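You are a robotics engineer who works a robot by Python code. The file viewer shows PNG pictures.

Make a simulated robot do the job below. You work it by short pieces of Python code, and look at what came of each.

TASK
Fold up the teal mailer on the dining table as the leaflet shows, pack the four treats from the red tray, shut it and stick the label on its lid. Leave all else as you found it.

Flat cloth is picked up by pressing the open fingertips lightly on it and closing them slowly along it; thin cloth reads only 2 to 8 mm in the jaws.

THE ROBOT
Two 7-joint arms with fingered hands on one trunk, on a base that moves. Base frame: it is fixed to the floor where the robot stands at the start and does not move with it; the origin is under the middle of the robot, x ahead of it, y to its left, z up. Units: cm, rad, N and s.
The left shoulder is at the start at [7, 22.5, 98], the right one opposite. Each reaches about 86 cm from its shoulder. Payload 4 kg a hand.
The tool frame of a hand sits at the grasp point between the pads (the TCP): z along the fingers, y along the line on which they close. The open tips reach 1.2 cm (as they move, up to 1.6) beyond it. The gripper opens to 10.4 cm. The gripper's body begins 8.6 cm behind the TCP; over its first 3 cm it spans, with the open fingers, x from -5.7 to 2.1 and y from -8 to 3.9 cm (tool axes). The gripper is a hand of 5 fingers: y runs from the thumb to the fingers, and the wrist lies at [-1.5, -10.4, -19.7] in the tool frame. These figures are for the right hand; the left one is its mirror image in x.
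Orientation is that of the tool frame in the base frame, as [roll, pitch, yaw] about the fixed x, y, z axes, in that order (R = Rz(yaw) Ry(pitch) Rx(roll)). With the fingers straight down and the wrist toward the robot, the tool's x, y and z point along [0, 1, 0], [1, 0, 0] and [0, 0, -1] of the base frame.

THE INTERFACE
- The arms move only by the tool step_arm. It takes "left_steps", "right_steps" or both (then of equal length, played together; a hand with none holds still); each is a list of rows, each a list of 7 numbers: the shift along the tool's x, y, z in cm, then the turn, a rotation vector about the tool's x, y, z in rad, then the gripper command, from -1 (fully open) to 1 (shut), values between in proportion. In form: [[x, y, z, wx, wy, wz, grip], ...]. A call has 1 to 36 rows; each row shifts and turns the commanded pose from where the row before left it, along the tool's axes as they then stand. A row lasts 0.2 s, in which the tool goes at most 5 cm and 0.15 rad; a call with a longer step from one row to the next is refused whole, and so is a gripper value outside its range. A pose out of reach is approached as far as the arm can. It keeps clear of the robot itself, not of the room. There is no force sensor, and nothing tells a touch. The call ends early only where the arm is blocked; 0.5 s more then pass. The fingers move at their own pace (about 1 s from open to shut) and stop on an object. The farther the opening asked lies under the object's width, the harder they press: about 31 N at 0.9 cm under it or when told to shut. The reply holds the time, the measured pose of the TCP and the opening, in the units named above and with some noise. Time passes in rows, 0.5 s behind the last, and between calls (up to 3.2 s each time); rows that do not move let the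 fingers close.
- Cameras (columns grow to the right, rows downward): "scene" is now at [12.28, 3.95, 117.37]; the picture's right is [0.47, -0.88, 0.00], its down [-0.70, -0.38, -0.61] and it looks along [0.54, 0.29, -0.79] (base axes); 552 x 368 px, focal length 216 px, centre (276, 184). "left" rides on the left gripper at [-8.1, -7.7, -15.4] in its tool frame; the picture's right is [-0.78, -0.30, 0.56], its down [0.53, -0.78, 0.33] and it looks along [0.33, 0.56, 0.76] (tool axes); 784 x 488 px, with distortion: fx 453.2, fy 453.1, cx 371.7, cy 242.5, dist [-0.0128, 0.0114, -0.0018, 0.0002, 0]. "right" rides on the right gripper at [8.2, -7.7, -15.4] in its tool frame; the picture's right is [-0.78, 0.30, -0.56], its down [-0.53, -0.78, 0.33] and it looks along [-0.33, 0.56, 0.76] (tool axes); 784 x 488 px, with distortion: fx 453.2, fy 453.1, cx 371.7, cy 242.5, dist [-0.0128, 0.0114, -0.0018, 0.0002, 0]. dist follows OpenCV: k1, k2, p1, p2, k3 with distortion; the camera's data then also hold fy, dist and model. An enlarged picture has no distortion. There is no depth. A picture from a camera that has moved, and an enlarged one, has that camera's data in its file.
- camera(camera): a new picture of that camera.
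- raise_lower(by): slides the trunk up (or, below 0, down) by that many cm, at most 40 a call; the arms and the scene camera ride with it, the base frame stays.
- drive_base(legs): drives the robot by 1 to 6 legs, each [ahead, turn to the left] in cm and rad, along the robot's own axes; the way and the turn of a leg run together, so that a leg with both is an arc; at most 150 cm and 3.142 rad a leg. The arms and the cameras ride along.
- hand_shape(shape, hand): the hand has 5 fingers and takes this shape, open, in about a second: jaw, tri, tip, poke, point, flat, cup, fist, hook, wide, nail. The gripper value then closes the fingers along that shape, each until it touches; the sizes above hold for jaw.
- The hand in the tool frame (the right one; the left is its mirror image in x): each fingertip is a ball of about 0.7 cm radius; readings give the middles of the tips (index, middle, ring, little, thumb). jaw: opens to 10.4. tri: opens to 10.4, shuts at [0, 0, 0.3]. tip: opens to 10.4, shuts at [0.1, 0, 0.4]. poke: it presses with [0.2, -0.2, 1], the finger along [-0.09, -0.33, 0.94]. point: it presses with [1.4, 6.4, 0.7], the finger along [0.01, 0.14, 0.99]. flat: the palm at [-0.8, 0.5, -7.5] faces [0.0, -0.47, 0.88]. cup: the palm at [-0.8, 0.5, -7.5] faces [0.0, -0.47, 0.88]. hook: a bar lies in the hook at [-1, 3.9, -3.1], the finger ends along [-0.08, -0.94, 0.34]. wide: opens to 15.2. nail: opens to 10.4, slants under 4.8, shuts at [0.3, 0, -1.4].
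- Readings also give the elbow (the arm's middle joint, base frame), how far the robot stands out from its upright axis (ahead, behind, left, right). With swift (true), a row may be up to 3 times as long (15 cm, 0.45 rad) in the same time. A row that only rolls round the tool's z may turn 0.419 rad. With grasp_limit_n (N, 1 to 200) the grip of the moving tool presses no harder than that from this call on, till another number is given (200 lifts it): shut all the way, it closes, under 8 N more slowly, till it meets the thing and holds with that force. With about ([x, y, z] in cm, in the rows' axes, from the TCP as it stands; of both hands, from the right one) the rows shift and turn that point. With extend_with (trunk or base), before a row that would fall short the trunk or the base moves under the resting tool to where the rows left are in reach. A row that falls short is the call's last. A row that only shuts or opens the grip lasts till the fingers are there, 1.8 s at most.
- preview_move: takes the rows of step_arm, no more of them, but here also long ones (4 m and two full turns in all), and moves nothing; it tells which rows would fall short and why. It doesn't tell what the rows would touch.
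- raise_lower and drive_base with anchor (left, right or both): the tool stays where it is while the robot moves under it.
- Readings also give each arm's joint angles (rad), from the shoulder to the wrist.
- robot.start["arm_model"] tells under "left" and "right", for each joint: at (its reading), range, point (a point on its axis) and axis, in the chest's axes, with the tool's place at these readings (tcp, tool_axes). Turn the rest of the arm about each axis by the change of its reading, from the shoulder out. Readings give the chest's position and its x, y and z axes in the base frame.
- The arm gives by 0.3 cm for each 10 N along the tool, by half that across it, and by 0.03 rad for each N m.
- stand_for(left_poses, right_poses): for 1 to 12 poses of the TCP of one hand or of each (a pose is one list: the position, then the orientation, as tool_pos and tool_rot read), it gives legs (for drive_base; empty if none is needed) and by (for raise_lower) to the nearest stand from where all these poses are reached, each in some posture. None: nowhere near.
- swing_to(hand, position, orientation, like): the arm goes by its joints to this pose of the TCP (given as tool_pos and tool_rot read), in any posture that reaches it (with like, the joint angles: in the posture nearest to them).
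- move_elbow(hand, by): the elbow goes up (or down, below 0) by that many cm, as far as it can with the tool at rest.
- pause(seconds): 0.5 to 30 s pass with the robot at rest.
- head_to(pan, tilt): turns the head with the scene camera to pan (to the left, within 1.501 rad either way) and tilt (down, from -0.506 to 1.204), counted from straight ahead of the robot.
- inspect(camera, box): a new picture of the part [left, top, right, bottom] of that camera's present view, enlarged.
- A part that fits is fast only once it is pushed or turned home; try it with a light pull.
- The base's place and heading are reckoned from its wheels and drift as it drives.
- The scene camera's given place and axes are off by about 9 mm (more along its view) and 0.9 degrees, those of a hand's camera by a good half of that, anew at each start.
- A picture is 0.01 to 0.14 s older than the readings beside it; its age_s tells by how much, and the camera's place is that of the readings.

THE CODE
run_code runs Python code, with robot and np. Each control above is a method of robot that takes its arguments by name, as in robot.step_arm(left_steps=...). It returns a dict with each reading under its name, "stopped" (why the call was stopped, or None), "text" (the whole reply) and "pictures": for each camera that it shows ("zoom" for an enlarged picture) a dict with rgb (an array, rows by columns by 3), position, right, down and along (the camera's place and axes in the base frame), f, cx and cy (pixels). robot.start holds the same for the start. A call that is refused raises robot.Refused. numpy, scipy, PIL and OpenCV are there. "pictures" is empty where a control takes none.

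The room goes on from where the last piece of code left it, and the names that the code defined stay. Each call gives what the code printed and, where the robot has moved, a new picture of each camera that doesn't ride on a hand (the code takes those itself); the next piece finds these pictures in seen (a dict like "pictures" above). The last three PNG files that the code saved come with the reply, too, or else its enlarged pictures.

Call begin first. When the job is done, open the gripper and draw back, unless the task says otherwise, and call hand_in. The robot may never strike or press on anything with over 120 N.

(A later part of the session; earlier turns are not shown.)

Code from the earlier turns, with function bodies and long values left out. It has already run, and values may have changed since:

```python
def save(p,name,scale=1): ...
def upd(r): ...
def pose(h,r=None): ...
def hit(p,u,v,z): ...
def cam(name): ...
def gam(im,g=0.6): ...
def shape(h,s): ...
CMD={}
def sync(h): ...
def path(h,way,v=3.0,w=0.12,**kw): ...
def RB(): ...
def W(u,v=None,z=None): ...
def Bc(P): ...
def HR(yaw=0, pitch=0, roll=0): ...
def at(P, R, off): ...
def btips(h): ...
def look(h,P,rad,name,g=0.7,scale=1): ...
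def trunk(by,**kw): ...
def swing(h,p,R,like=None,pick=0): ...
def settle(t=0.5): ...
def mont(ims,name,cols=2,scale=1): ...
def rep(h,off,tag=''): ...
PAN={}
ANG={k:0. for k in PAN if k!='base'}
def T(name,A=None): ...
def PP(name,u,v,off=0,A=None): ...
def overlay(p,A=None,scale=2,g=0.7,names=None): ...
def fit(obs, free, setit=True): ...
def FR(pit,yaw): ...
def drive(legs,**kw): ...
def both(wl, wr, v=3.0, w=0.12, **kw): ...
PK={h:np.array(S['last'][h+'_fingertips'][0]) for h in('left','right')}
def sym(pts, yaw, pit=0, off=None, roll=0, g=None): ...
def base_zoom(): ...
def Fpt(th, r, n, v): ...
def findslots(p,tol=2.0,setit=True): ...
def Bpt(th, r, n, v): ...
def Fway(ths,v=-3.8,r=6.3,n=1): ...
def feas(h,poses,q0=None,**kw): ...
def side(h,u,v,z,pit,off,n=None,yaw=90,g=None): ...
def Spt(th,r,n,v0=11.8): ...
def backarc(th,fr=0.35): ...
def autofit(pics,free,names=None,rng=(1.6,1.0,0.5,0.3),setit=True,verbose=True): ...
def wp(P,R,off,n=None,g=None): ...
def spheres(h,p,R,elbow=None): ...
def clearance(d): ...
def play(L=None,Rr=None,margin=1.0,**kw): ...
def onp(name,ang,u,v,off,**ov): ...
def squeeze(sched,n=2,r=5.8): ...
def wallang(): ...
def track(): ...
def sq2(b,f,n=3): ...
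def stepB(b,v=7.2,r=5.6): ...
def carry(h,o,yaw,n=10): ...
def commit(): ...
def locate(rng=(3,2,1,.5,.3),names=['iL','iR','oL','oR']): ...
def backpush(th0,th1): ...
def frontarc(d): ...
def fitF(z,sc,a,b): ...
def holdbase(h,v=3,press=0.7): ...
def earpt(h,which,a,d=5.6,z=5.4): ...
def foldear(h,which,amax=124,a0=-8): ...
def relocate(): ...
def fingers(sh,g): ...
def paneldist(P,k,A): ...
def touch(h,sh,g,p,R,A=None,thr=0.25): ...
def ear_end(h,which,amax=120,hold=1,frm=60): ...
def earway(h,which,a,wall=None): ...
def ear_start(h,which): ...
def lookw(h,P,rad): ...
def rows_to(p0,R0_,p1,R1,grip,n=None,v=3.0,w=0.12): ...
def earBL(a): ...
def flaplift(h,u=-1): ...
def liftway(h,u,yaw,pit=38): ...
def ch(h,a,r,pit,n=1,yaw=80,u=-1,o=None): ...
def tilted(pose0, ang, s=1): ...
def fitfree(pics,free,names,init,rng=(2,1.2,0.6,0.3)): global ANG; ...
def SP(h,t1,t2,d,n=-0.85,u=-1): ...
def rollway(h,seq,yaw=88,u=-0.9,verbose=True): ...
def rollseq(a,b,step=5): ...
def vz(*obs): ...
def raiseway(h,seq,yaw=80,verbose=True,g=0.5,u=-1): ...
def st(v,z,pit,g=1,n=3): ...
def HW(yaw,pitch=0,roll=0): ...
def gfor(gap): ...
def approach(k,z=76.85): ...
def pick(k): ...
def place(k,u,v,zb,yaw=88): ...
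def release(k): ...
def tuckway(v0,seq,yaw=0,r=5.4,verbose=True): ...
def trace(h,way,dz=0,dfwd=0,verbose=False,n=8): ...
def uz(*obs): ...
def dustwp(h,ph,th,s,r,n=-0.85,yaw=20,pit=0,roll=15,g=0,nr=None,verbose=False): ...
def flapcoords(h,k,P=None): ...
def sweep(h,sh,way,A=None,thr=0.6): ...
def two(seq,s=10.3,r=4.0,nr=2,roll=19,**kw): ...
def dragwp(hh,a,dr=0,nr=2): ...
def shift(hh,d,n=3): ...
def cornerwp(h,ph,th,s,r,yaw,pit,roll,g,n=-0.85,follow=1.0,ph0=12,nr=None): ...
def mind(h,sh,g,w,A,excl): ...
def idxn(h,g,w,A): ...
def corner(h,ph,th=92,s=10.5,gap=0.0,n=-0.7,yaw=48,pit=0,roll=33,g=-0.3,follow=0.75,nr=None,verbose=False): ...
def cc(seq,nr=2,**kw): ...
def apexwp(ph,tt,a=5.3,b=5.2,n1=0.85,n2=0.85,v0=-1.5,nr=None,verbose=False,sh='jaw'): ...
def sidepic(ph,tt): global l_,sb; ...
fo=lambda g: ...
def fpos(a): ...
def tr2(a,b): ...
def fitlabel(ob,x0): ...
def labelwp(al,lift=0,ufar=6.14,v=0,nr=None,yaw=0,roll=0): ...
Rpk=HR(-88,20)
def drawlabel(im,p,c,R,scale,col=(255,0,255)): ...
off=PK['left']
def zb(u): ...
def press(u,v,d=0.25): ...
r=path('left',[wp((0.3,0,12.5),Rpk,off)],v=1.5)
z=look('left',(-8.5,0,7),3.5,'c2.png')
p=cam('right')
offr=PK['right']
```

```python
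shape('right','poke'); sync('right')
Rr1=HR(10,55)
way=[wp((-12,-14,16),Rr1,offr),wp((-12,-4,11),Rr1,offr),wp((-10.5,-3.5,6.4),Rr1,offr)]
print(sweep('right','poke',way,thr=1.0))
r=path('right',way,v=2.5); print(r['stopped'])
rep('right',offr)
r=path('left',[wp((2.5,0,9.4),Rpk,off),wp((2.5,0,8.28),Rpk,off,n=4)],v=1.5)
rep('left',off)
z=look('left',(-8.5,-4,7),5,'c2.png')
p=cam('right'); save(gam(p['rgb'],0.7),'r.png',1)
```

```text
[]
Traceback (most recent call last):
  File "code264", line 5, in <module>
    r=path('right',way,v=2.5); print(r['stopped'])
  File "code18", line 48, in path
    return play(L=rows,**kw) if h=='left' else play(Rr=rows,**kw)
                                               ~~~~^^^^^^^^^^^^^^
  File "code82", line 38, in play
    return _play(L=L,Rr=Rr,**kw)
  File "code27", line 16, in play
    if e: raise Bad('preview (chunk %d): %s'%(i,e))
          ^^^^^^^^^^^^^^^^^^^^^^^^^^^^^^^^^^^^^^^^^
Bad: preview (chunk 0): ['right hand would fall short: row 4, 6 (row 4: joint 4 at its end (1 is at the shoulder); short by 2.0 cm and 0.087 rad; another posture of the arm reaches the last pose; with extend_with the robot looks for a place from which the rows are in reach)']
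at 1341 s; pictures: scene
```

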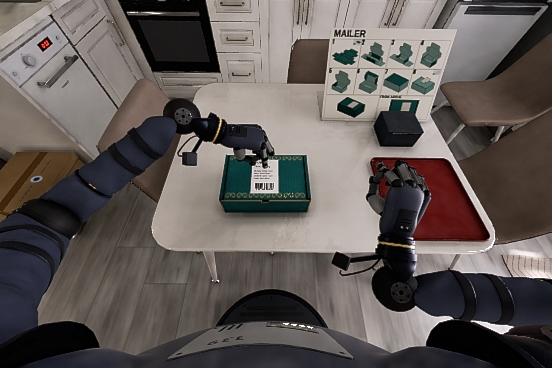

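```python
Rc=CMD['right'][1]
way=[wp((-8,-14,17),Rc,offr),wp((-10,-6,13),HR(5,65),offr),wp((-11,-4,10),Rr1,offr),wp((-10.5,-3.5,6.4),Rr1,offr)]
print(sweep('right','poke',way,thr=1.0))
feas('right',[(w[0],w[1]) for w in way])
r=path('right',way,v=2.5); print(r['stopped'])
rep('right',offr)
r=path('left',[wp((2.5,0,9.4),Rpk,off),wp((2.5,0,8.28),Rpk,off,n=4)],v=1.5)
rep('left',off)
z=look('left',(-8.5,-4,7),5,'c2.png')
p=cam('right'); save(gam(p['rgb'],0.7),'r.png',1)
```

```text
[]
   r [-0.13  0.59 -1.01  2.24 -1.75 -1.25  1.79] err 0.0 margin 0.28 elbow [-43.75 -41.23  11.2 ]
   r [-0.12  0.5  -1.11  2.21 -1.63 -1.09  1.52] err 0.0 margin 0.3 elbow [-43.98 -38.35   9.66]
   r [-0.17  0.47 -1.07  2.24 -1.43 -0.98  1.38] err 0.0 margin 0.27 elbow [-45.52 -37.66   9.52]
   r [-0.15  0.47 -1.1   2.12 -1.5  -0.99  1.52] err 0.0 margin 0.39 elbow [-44.7  -37.51   9.35]
r [-10.66  -3.64   6.77] err [0.01 0.1  0.17] rot [ 0.  -0.   0.1] w 0.0 t 1344.6
None
 cmd [-10.5  -3.5   6.4] is [-10.48  -3.41   6.57] tips [-10.39  -3.32   6.55 -14.24  -3.65   8.87]
l [2.59 0.37 8.83] err [-0.1   0.18  0.36] rot [-0.1  0.1  0.2] w 0.0 t 1346.8
 cmd [ 2.5  -0.    8.28] is [2.41 0.18 8.63] tips [ 2.38  0.29  8.49  1.96  2.09 12.56]
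at 1347 s; pictures: scene, c2.png, r.png
```

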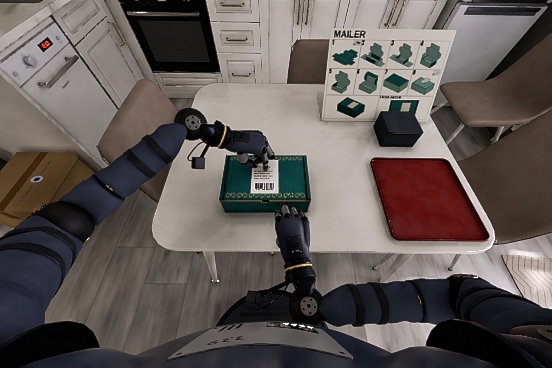

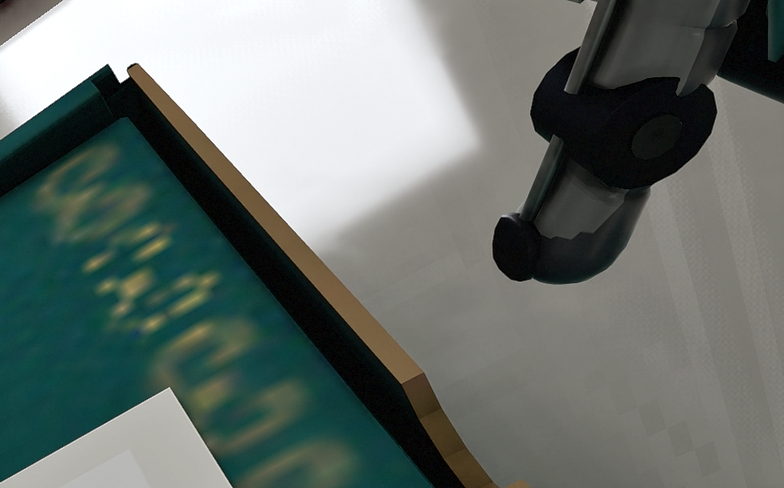

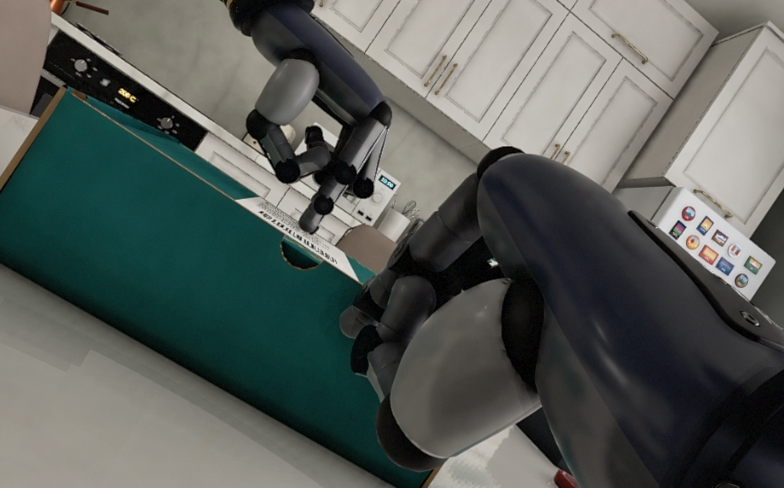

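```python
r=path('right',[wp((-10.0,0,5.5),Rr1,offr),wp((-9.0,0,5.5),Rr1,offr,n=3)],v=1.0); rep('right',offr)
ims=[]
ims.append(gam(look('left',(-8.0,-5,7.5),6.5,None)['rgb'],0.7))
for u in (-8.7,-8.5,-8.3):
    r=path('right',[wp((u,0,5.5),Rr1,offr,n=2)],v=1.0,quiet=True); rep('right',offr,str(u))
    ims.append(gam(look('left',(-8.0,-5,7.5),6.5,None)['rgb'],0.7))
mont(ims,'m.png',2)
rep('left',off)
```

```text
r [-9.16 -0.2   5.83] err [0.02 0.04 0.13] rot [ 0.  -0.   0.1] w 0.0 t 1349.8
 cmd [-9.   0.   5.5] is [-8.97  0.01  5.61] tips [ -8.88   0.11   5.59 -12.74  -0.24   7.91]
-8.7 cmd [-8.7 -0.   5.5] is [-8.76 -0.16  5.44] tips [ -8.67  -0.06   5.42 -12.53  -0.4    7.74]
-8.5 cmd [-8.5 -0.   5.5] is [-8.56  0.03  5.42] tips [ -8.62   0.04   5.3  -12.33  -0.21   7.71]
-8.3 cmd [-8.3 -0.   5.5] is [-8.43  0.02  5.5 ] tips [ -8.38   0.04   5.52 -12.2   -0.22   7.8 ]
 cmd [ 2.5  -0.    8.28] is [2.27 0.23 8.57] tips [ 2.15  1.01  8.58  1.82  2.13 12.5 ]
at 1355 s; pictures: scene, m.png
```

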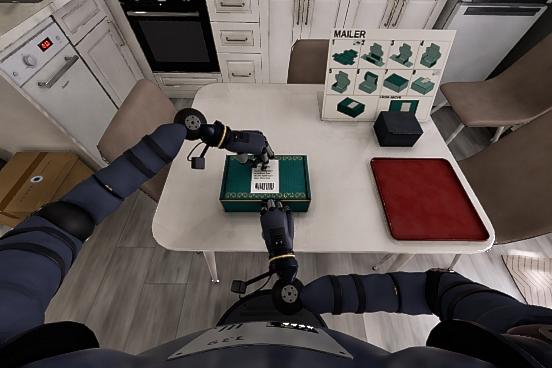

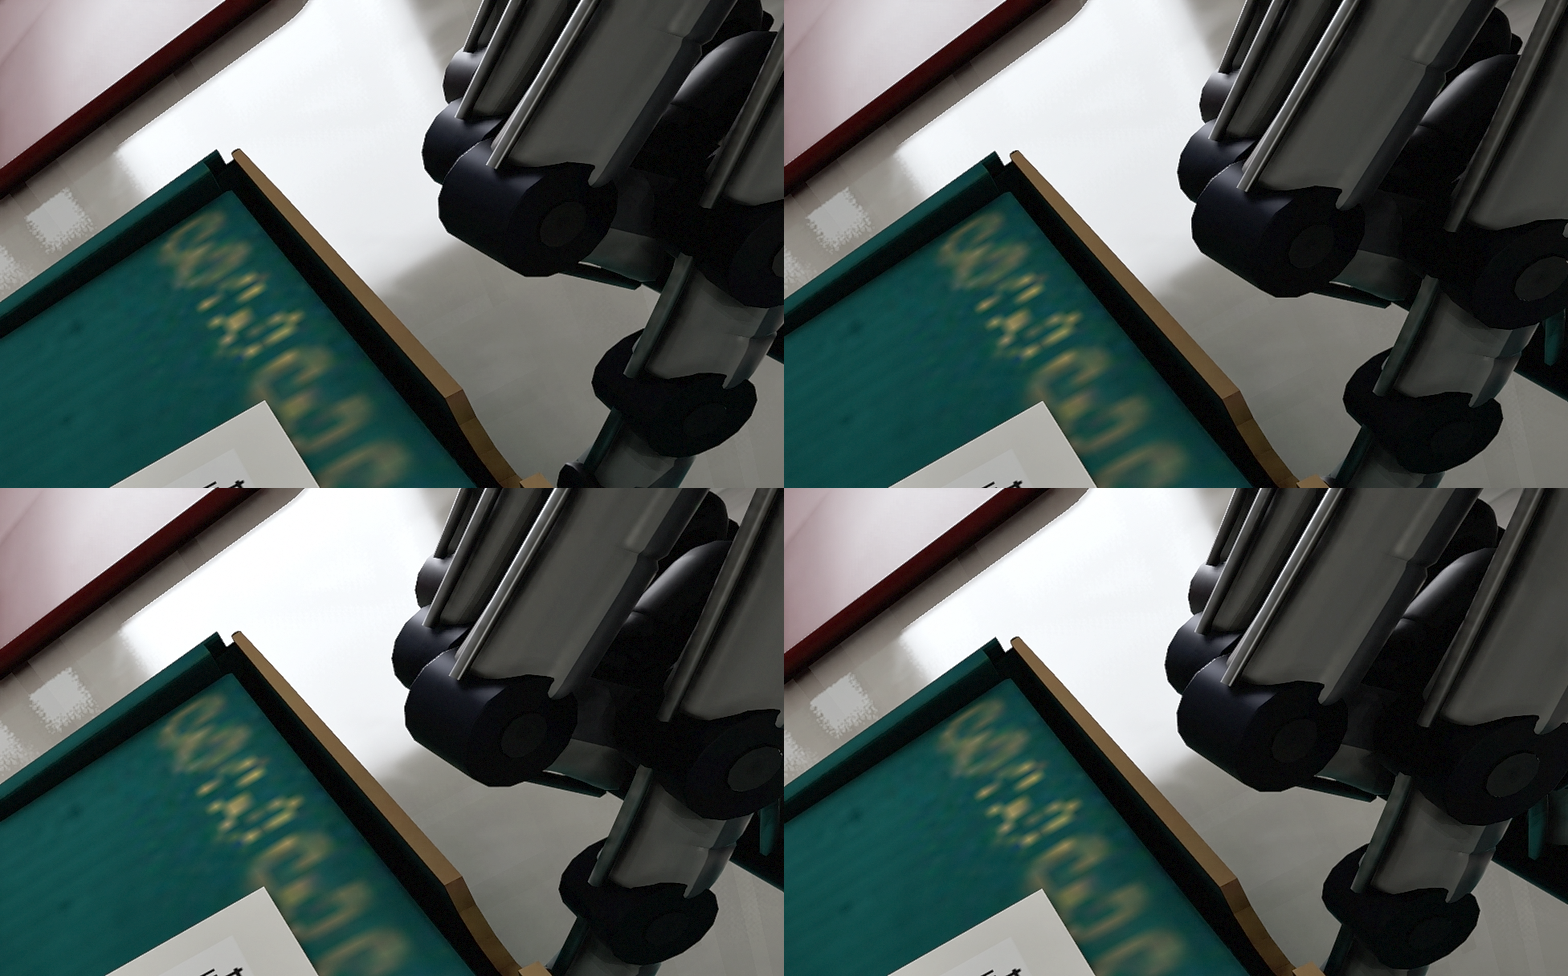

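```python
ims=[]
for u in (-8.1,-7.9):
    r=path('right',[wp((u,0,5.5),Rr1,offr,n=2)],v=1.0,quiet=True); rep('right',offr,str(u))
    ims.append(gam(look('left',(-8.0,-5,7.5),6.5,None)['rgb'],0.7))
    ims.append(gam(look('right',(-8.0,1,6.0),4,None)['rgb'],0.6))
mont(ims,'m.png',2)
rep('left',off)
```

```text
-8.1 cmd [-8.1 -0.   5.5] is [-8.21  0.13  5.52] tips [ -8.43   0.2    5.42 -12.06  -0.2    7.75]
-7.9 cmd [-7.9 -0.   5.5] is [-8.12  0.05  5.54] tips [ -7.93   0.11   5.69 -11.87  -0.16   7.87]
 cmd [ 2.5  -0.    8.28] is [2.5  0.03 8.58] tips [ 2.34  0.75  8.6   2.04  1.93 12.51]
at 1358 s; pictures: scene, m.png
```

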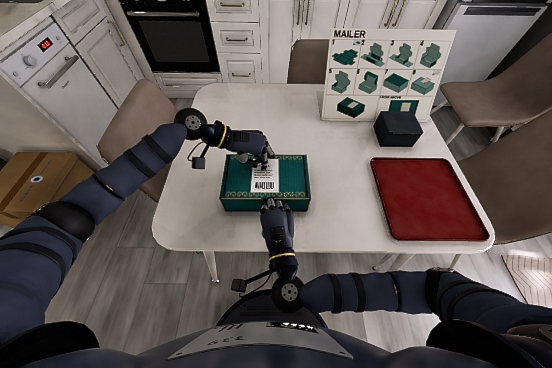

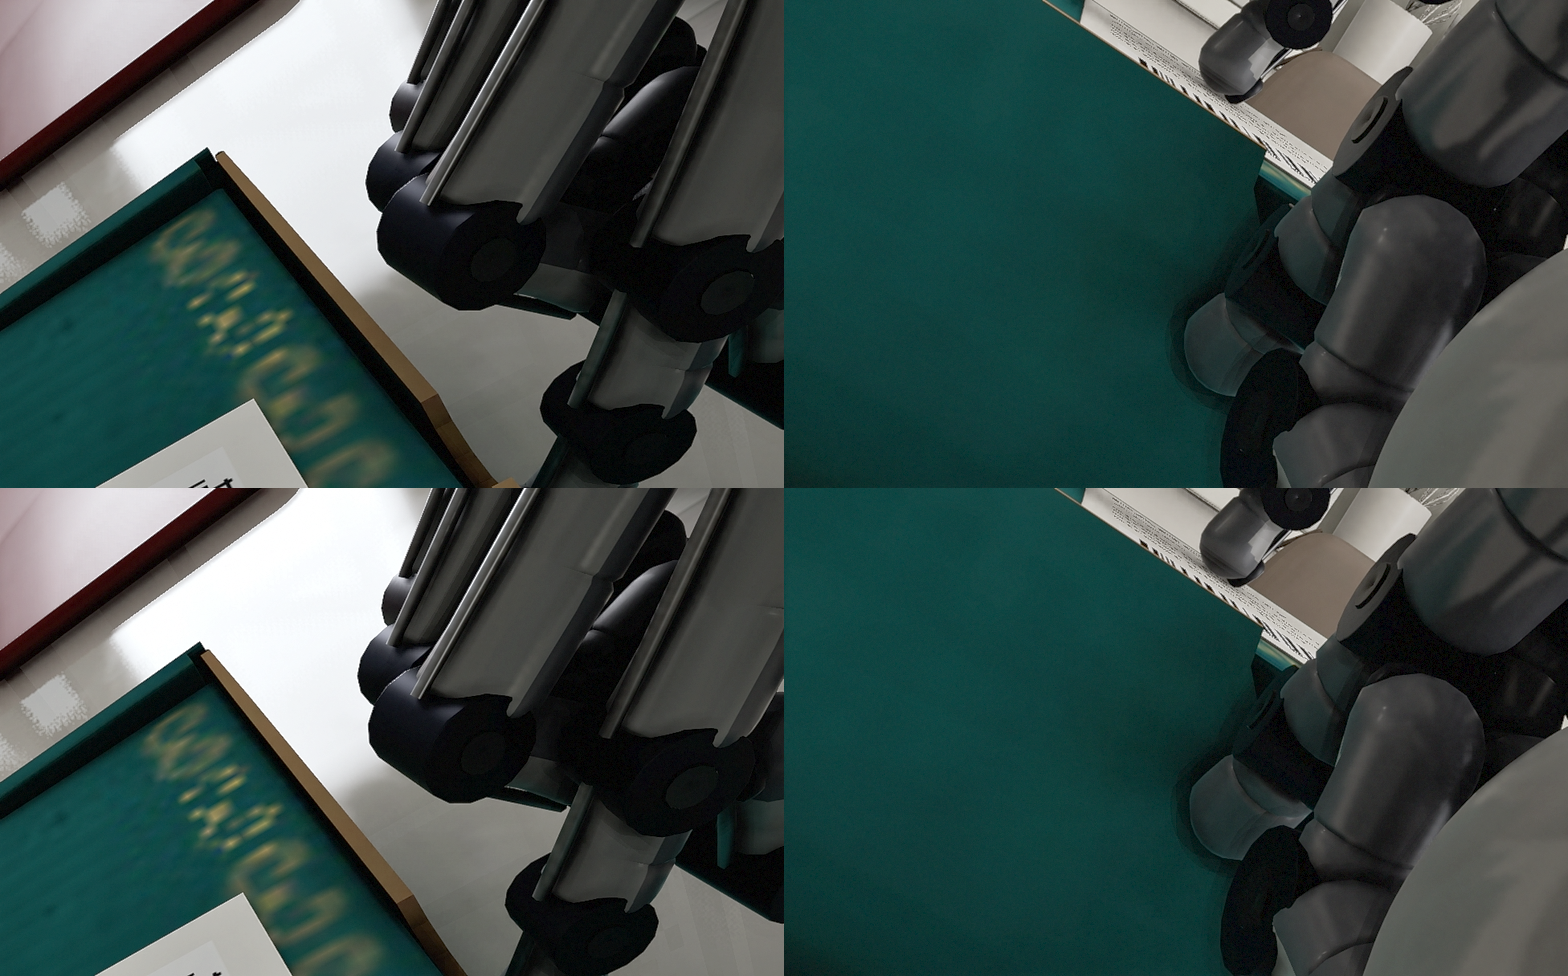

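```python
ims=[]
r=path('right',[wp((-7.75,0,5.5),Rr1,offr,n=2)],v=1.0,quiet=True); robot.pause(seconds=1.5); rep('right',offr)
ims.append(gam(look('left',(-8.0,-5,7.5),6.5,None)['rgb'],0.7))
r=path('right',[wp((-8.6,0,5.5),Rr1,offr,n=4),wp((-11,0,5.7),Rr1,offr,n=3)],v=1.0,quiet=True); robot.pause(seconds=1.0)
ims.append(gam(look('left',(-8.0,-5,7.5),6.5,None)['rgb'],0.7))
mont(ims,'m.png',2)
rep('left',off)
z=robot.inspect(camera='scene',box=[210,140,320,220])['pictures']['zoom']; save(z['rgb'],'box.png',1.5)
```

```text
cmd [-7.75 -0.    5.5 ] is [-7.73 -0.02  5.62] tips [ -7.76   0.1    5.57 -11.48  -0.22   7.94]
 cmd [ 2.5  -0.    8.28] is [2.4  0.05 8.55] tips [ 2.27  0.82  8.53  1.95  1.95 12.48]
at 1364 s; pictures: scene, m.png, box.png
```

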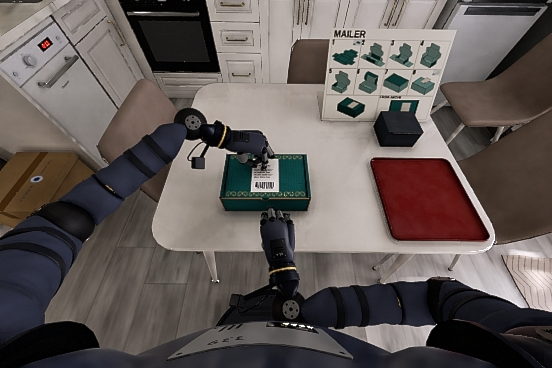

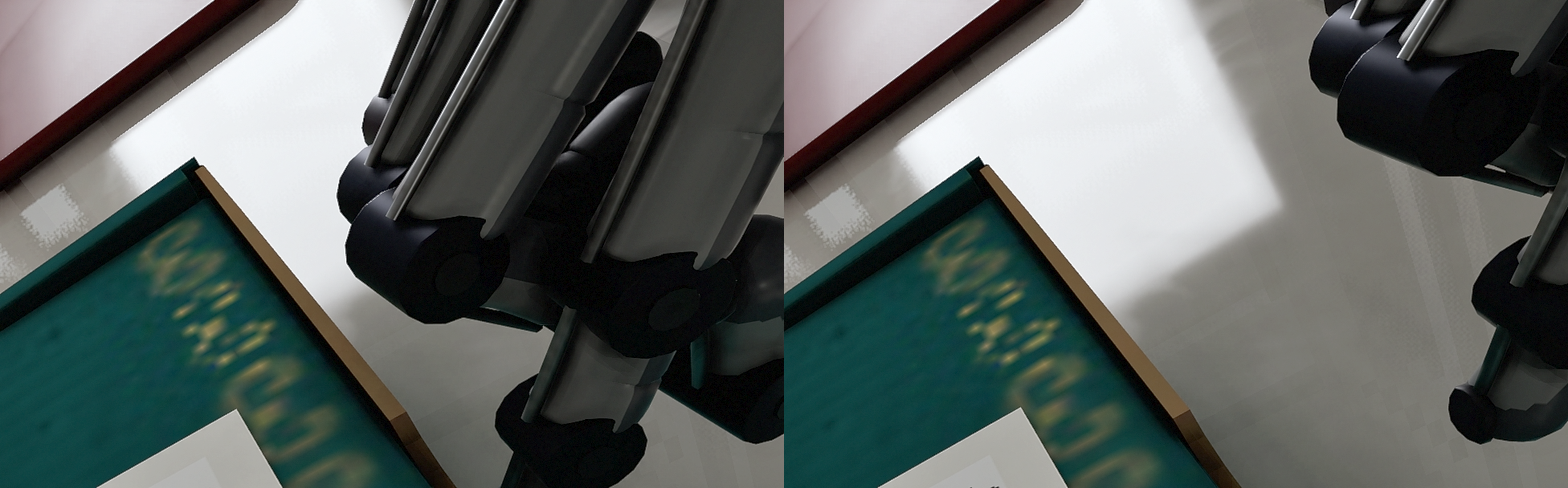

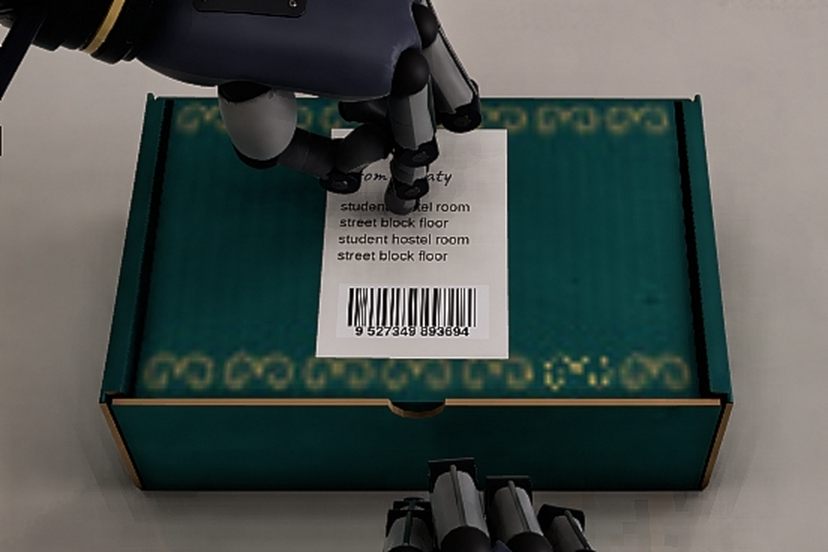

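```python
r=path('left',[wp((2.5,0,10),Rpk,off,n=3),wp((2.0,0,15),Rpk,off)],v=1.5); print(r['stopped'])
way=[wp((-11.5,-2,11),Rr1,offr),wp((-10,-8,14),HR(5,65),offr),wp((-8,-16,17),Rc,offr),wp((-7,-22,19),Rc,offr)]
print(sweep('right','poke',way,thr=1.0))
r=path('right',way,v=2.5); print(r['stopped'])
robot.pause(seconds=5)
p=cam('left'); save(gam(p['rgb'],0.8),'l.png',1)
z=robot.inspect(camera='scene',box=[210,140,320,220])['pictures']['zoom']; save(z['rgb'],'box.png',1.5)
```

```text
l [ 2.25  0.33 15.21] err [0.06 0.15 0.02] rot [0.  0.1 0.1] w 0.0 t 1366.2
None
[]
r [ -7.39 -22.27  19.13] err [-0.1  -0.07  0.05] rot [0.2 0.2 0.5] w 0.0 t 1369.2
None
at 1374 s; pictures: scene, l.png, box.png
```

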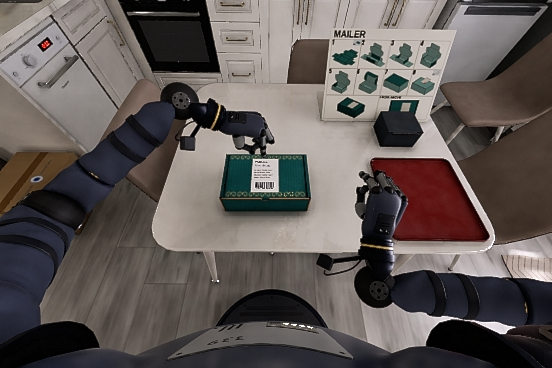

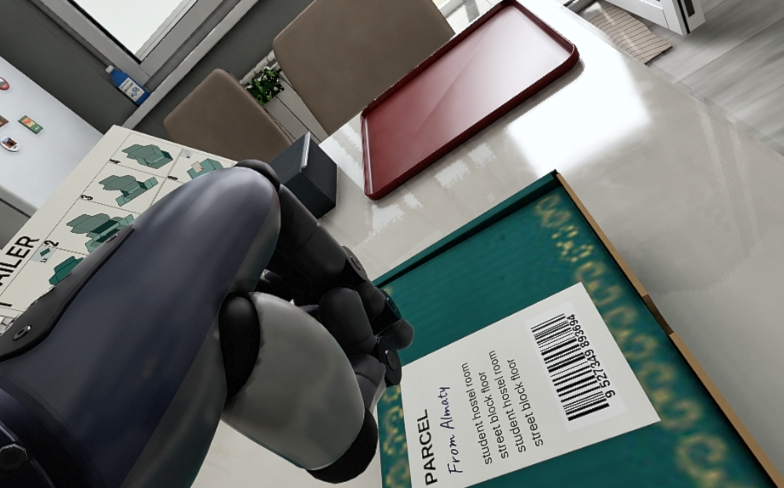

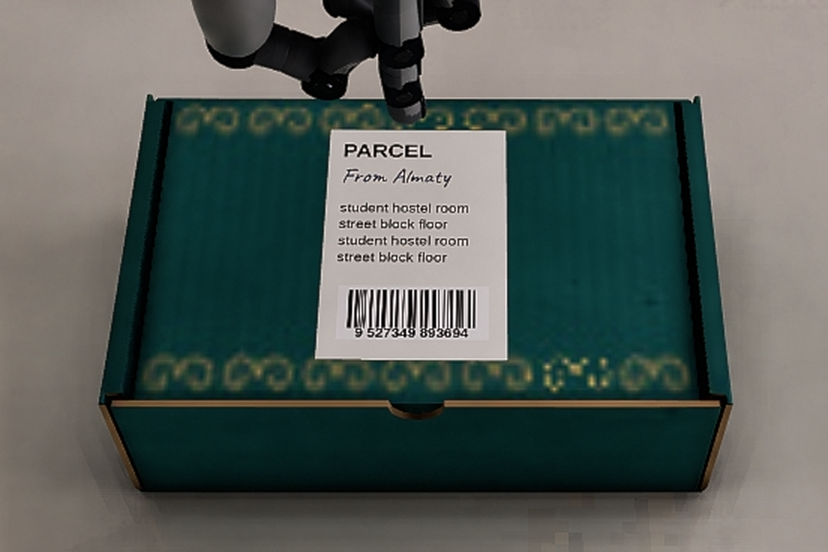

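```python
way=[wp((0,2,24),Rpk,off),wp((-10,12,28),Rpk,off)]
feas('left',[(w[0],w[1]) for w in way])
r=path('left',way,v=2.5); print(r['stopped'])
shape('left','jaw'); shape('right','jaw'); sync('left'); sync('right')
r=robot.step_arm(left_steps=[[0,0,0,0,0,0,-1]]*2,right_steps=[[0,0,0,0,0,0,-1]]*2,grasp_limit_n=200); upd(r)
print(btips('left'),btips('right'))
p0=robot.start['pictures']['scene']; save(p0['rgb'],'s0.png',2)
p1=cam('scene'); save(p1['rgb'],'s1.png',2)
```

```text
l [ 0.99  0.63 -0.78  1.81  1.74 -1.22 -0.61] err 0.0 margin 0.7 elbow [-17.89  39.3   25.63]
   l [ 0.77  1.   -0.46  2.16  1.99 -1.28 -0.58] err 0.0 margin 0.36 elbow [-27.39  48.13  27.4 ]
l [-9.82 12.11 28.22] err [-0.01 -0.07  0.03] rot [ 0.   0.  -0.1] w 0.0 t 1376.8
None
[[-10.28   6.53  30.  ]
 [ -8.59   6.57  29.85]
 [ -7.     6.67  30.16]
 [ -5.47   7.69  31.99]
 [-10.04  17.76  26.07]] [[ -5.46 -22.51  24.25]
 [ -5.51 -24.33  24.39]
 [ -5.83 -26.01  24.26]
 [ -7.94 -27.38  24.28]
 [ -8.56 -21.06  13.45]]
at 1382 s; pictures: scene, s0.png, s1.png
```

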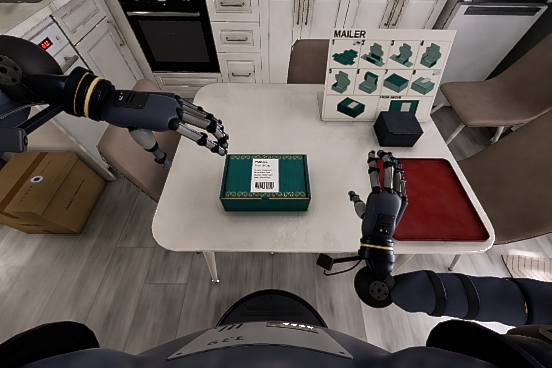

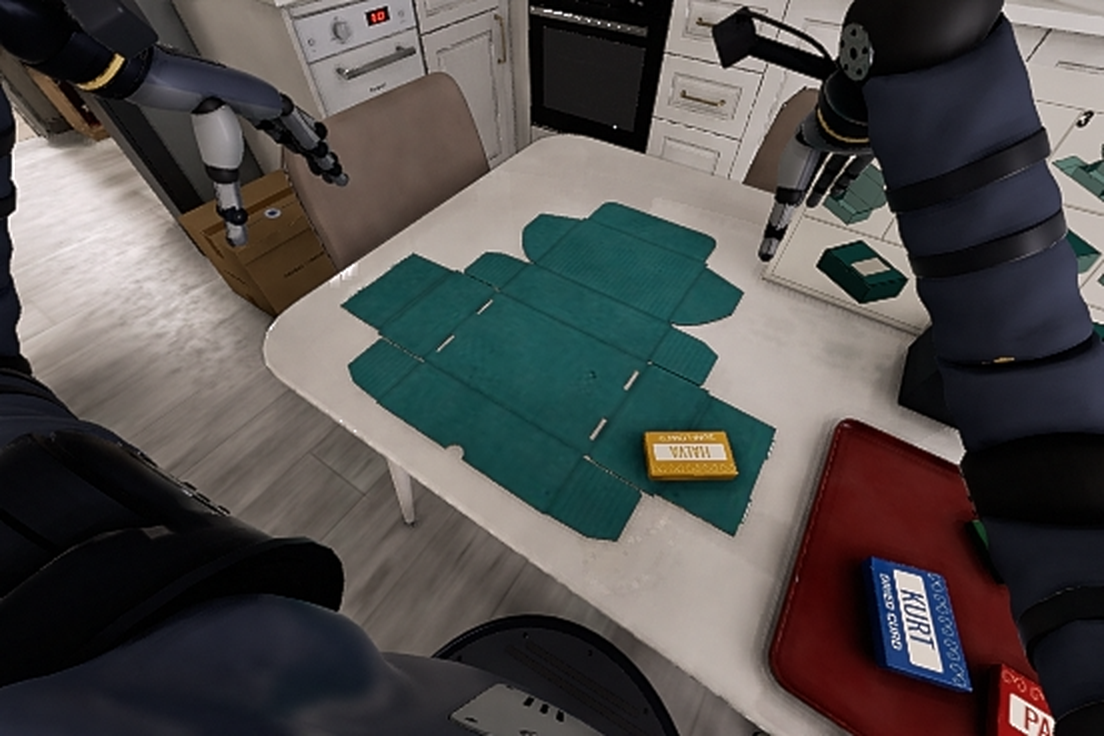

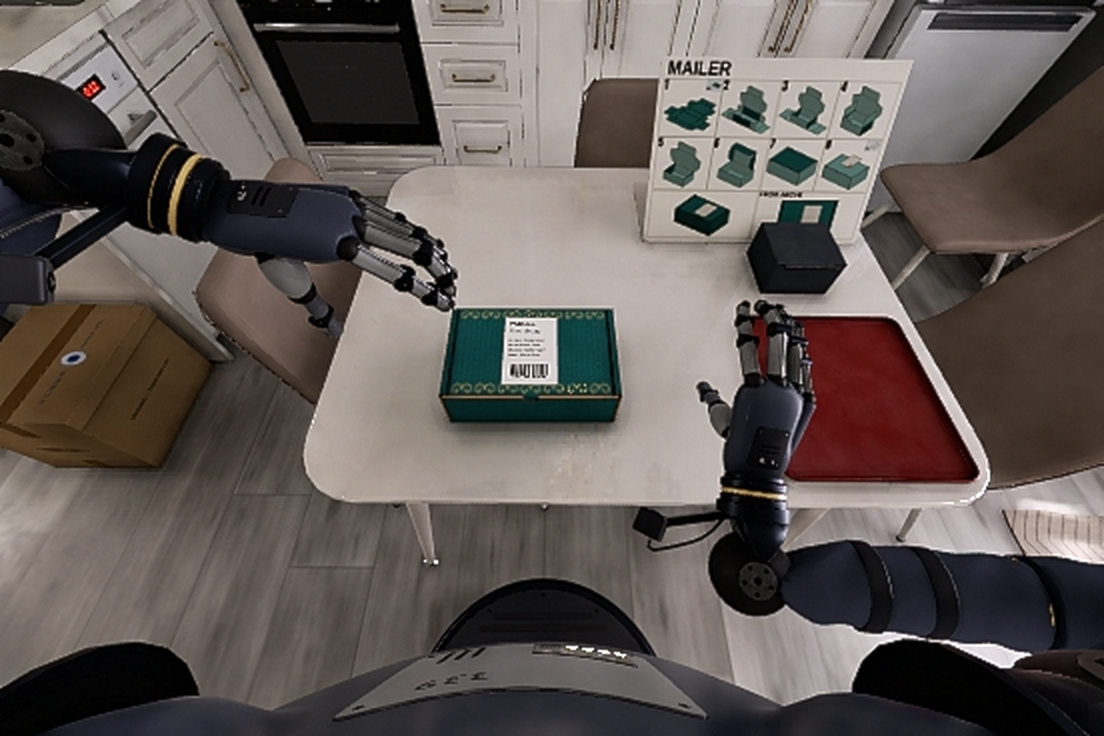

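```python
def pp(p,x,y,z): return np.round(hit(p,x/2,y/2,z),1)
print('tray far-left', pp(p0,838,419,76.5), pp(p1,742,316,76.5))
print('tray near-left', pp(p0,772,680,76.5), pp(p1,783,477,76.5))
print('leaflet foot left', pp(p0,763,277,75), pp(p1,643,241,75))
print('chair far top', pp(p0,447,73,89), pp(p1,291,158,89))
print('chair near top', pp(p0,285,145,89), pp(p1,197,290,89))
print('table near-left', pp(p0,266,362,75), pp(p1,315,485,75))
r=trunk(12); print(r['stopped'] if r else r)
robot.pause(seconds=10)
p2=cam('scene'); save(p2['rgb'],'s2.png',2)
z=lookw('scene',W((0.4,0,5)),15); save(z['rgb'],'box.png',1.5)
print(pose('left')[0],pose('right')[0])
```

```text
tray far-left [ 48.6 -12.   76.5] [ 52.  -13.7  76.5]
tray near-left [ 21.4 -10.3  76.5] [ 23.8 -10.1  76.5]
leaflet foot left [70.7 -0.  75. ] [73.6 -1.  75. ]
chair far top [80.1 61.1 89. ] [83.4 63.2 89. ]
chair near top [48.2 64.9 89. ] [52.  68.2 89. ]
table near-left [24.9 51.3 75. ] [28.1 53.4 75. ]
chest [-6.05, 25.13, 126.33] None
None
[ 33.39  35.85 115.23] [ 33.38   1.49 106.06]
at 1399 s; pictures: scene, s2.png, box.png
```

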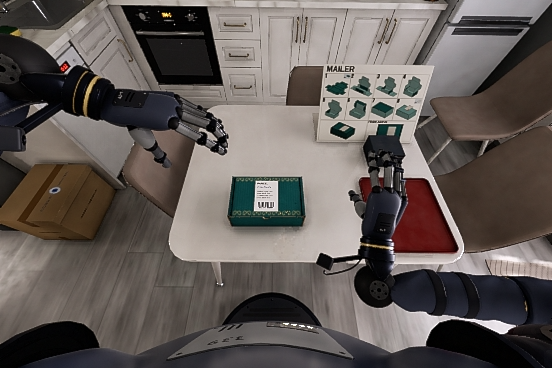

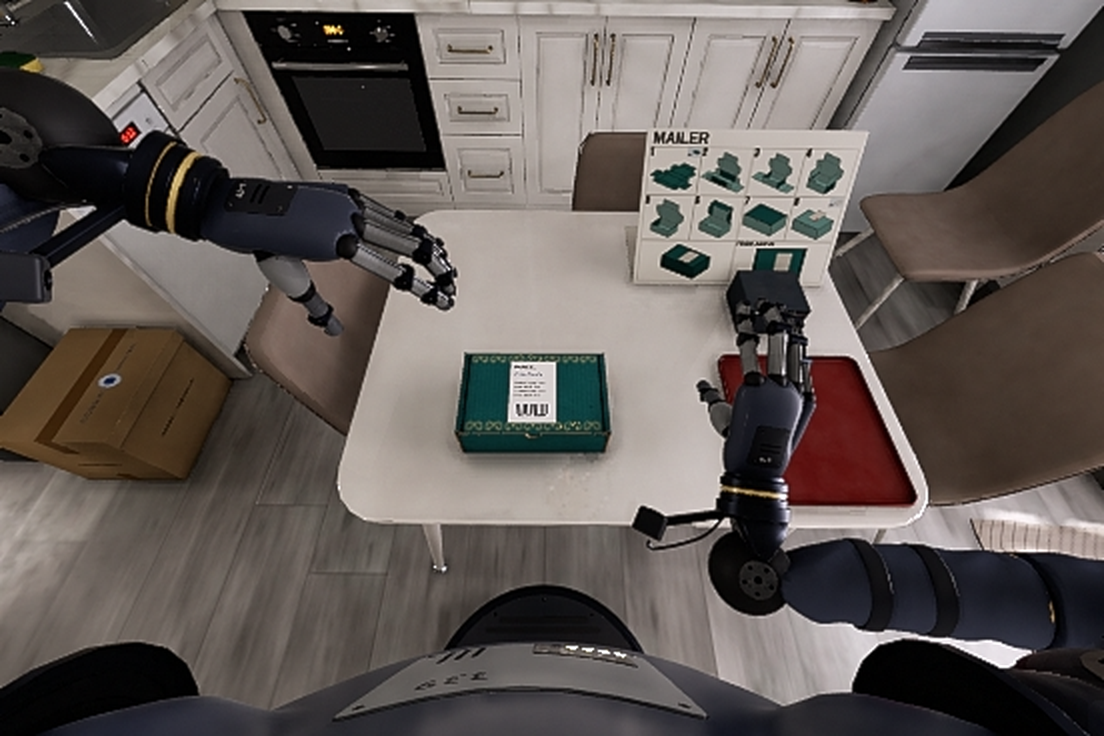

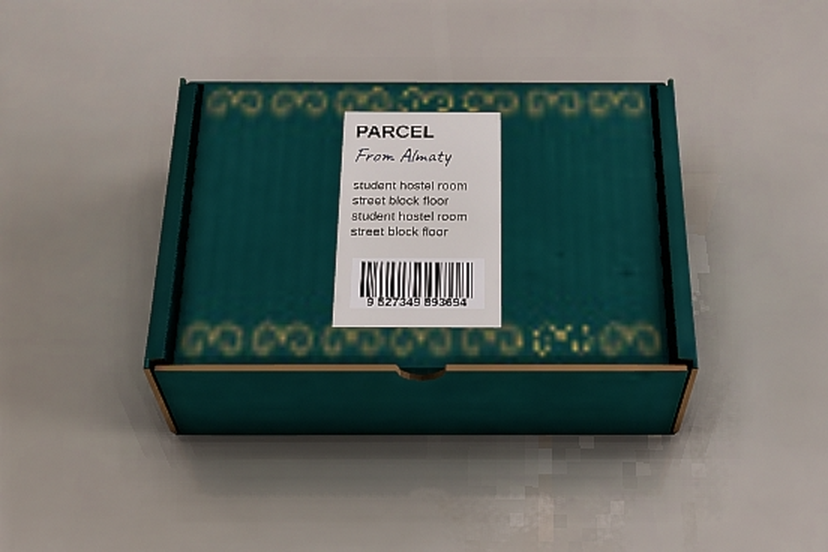

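Request:
hand_in()

```text
Handed in.
```

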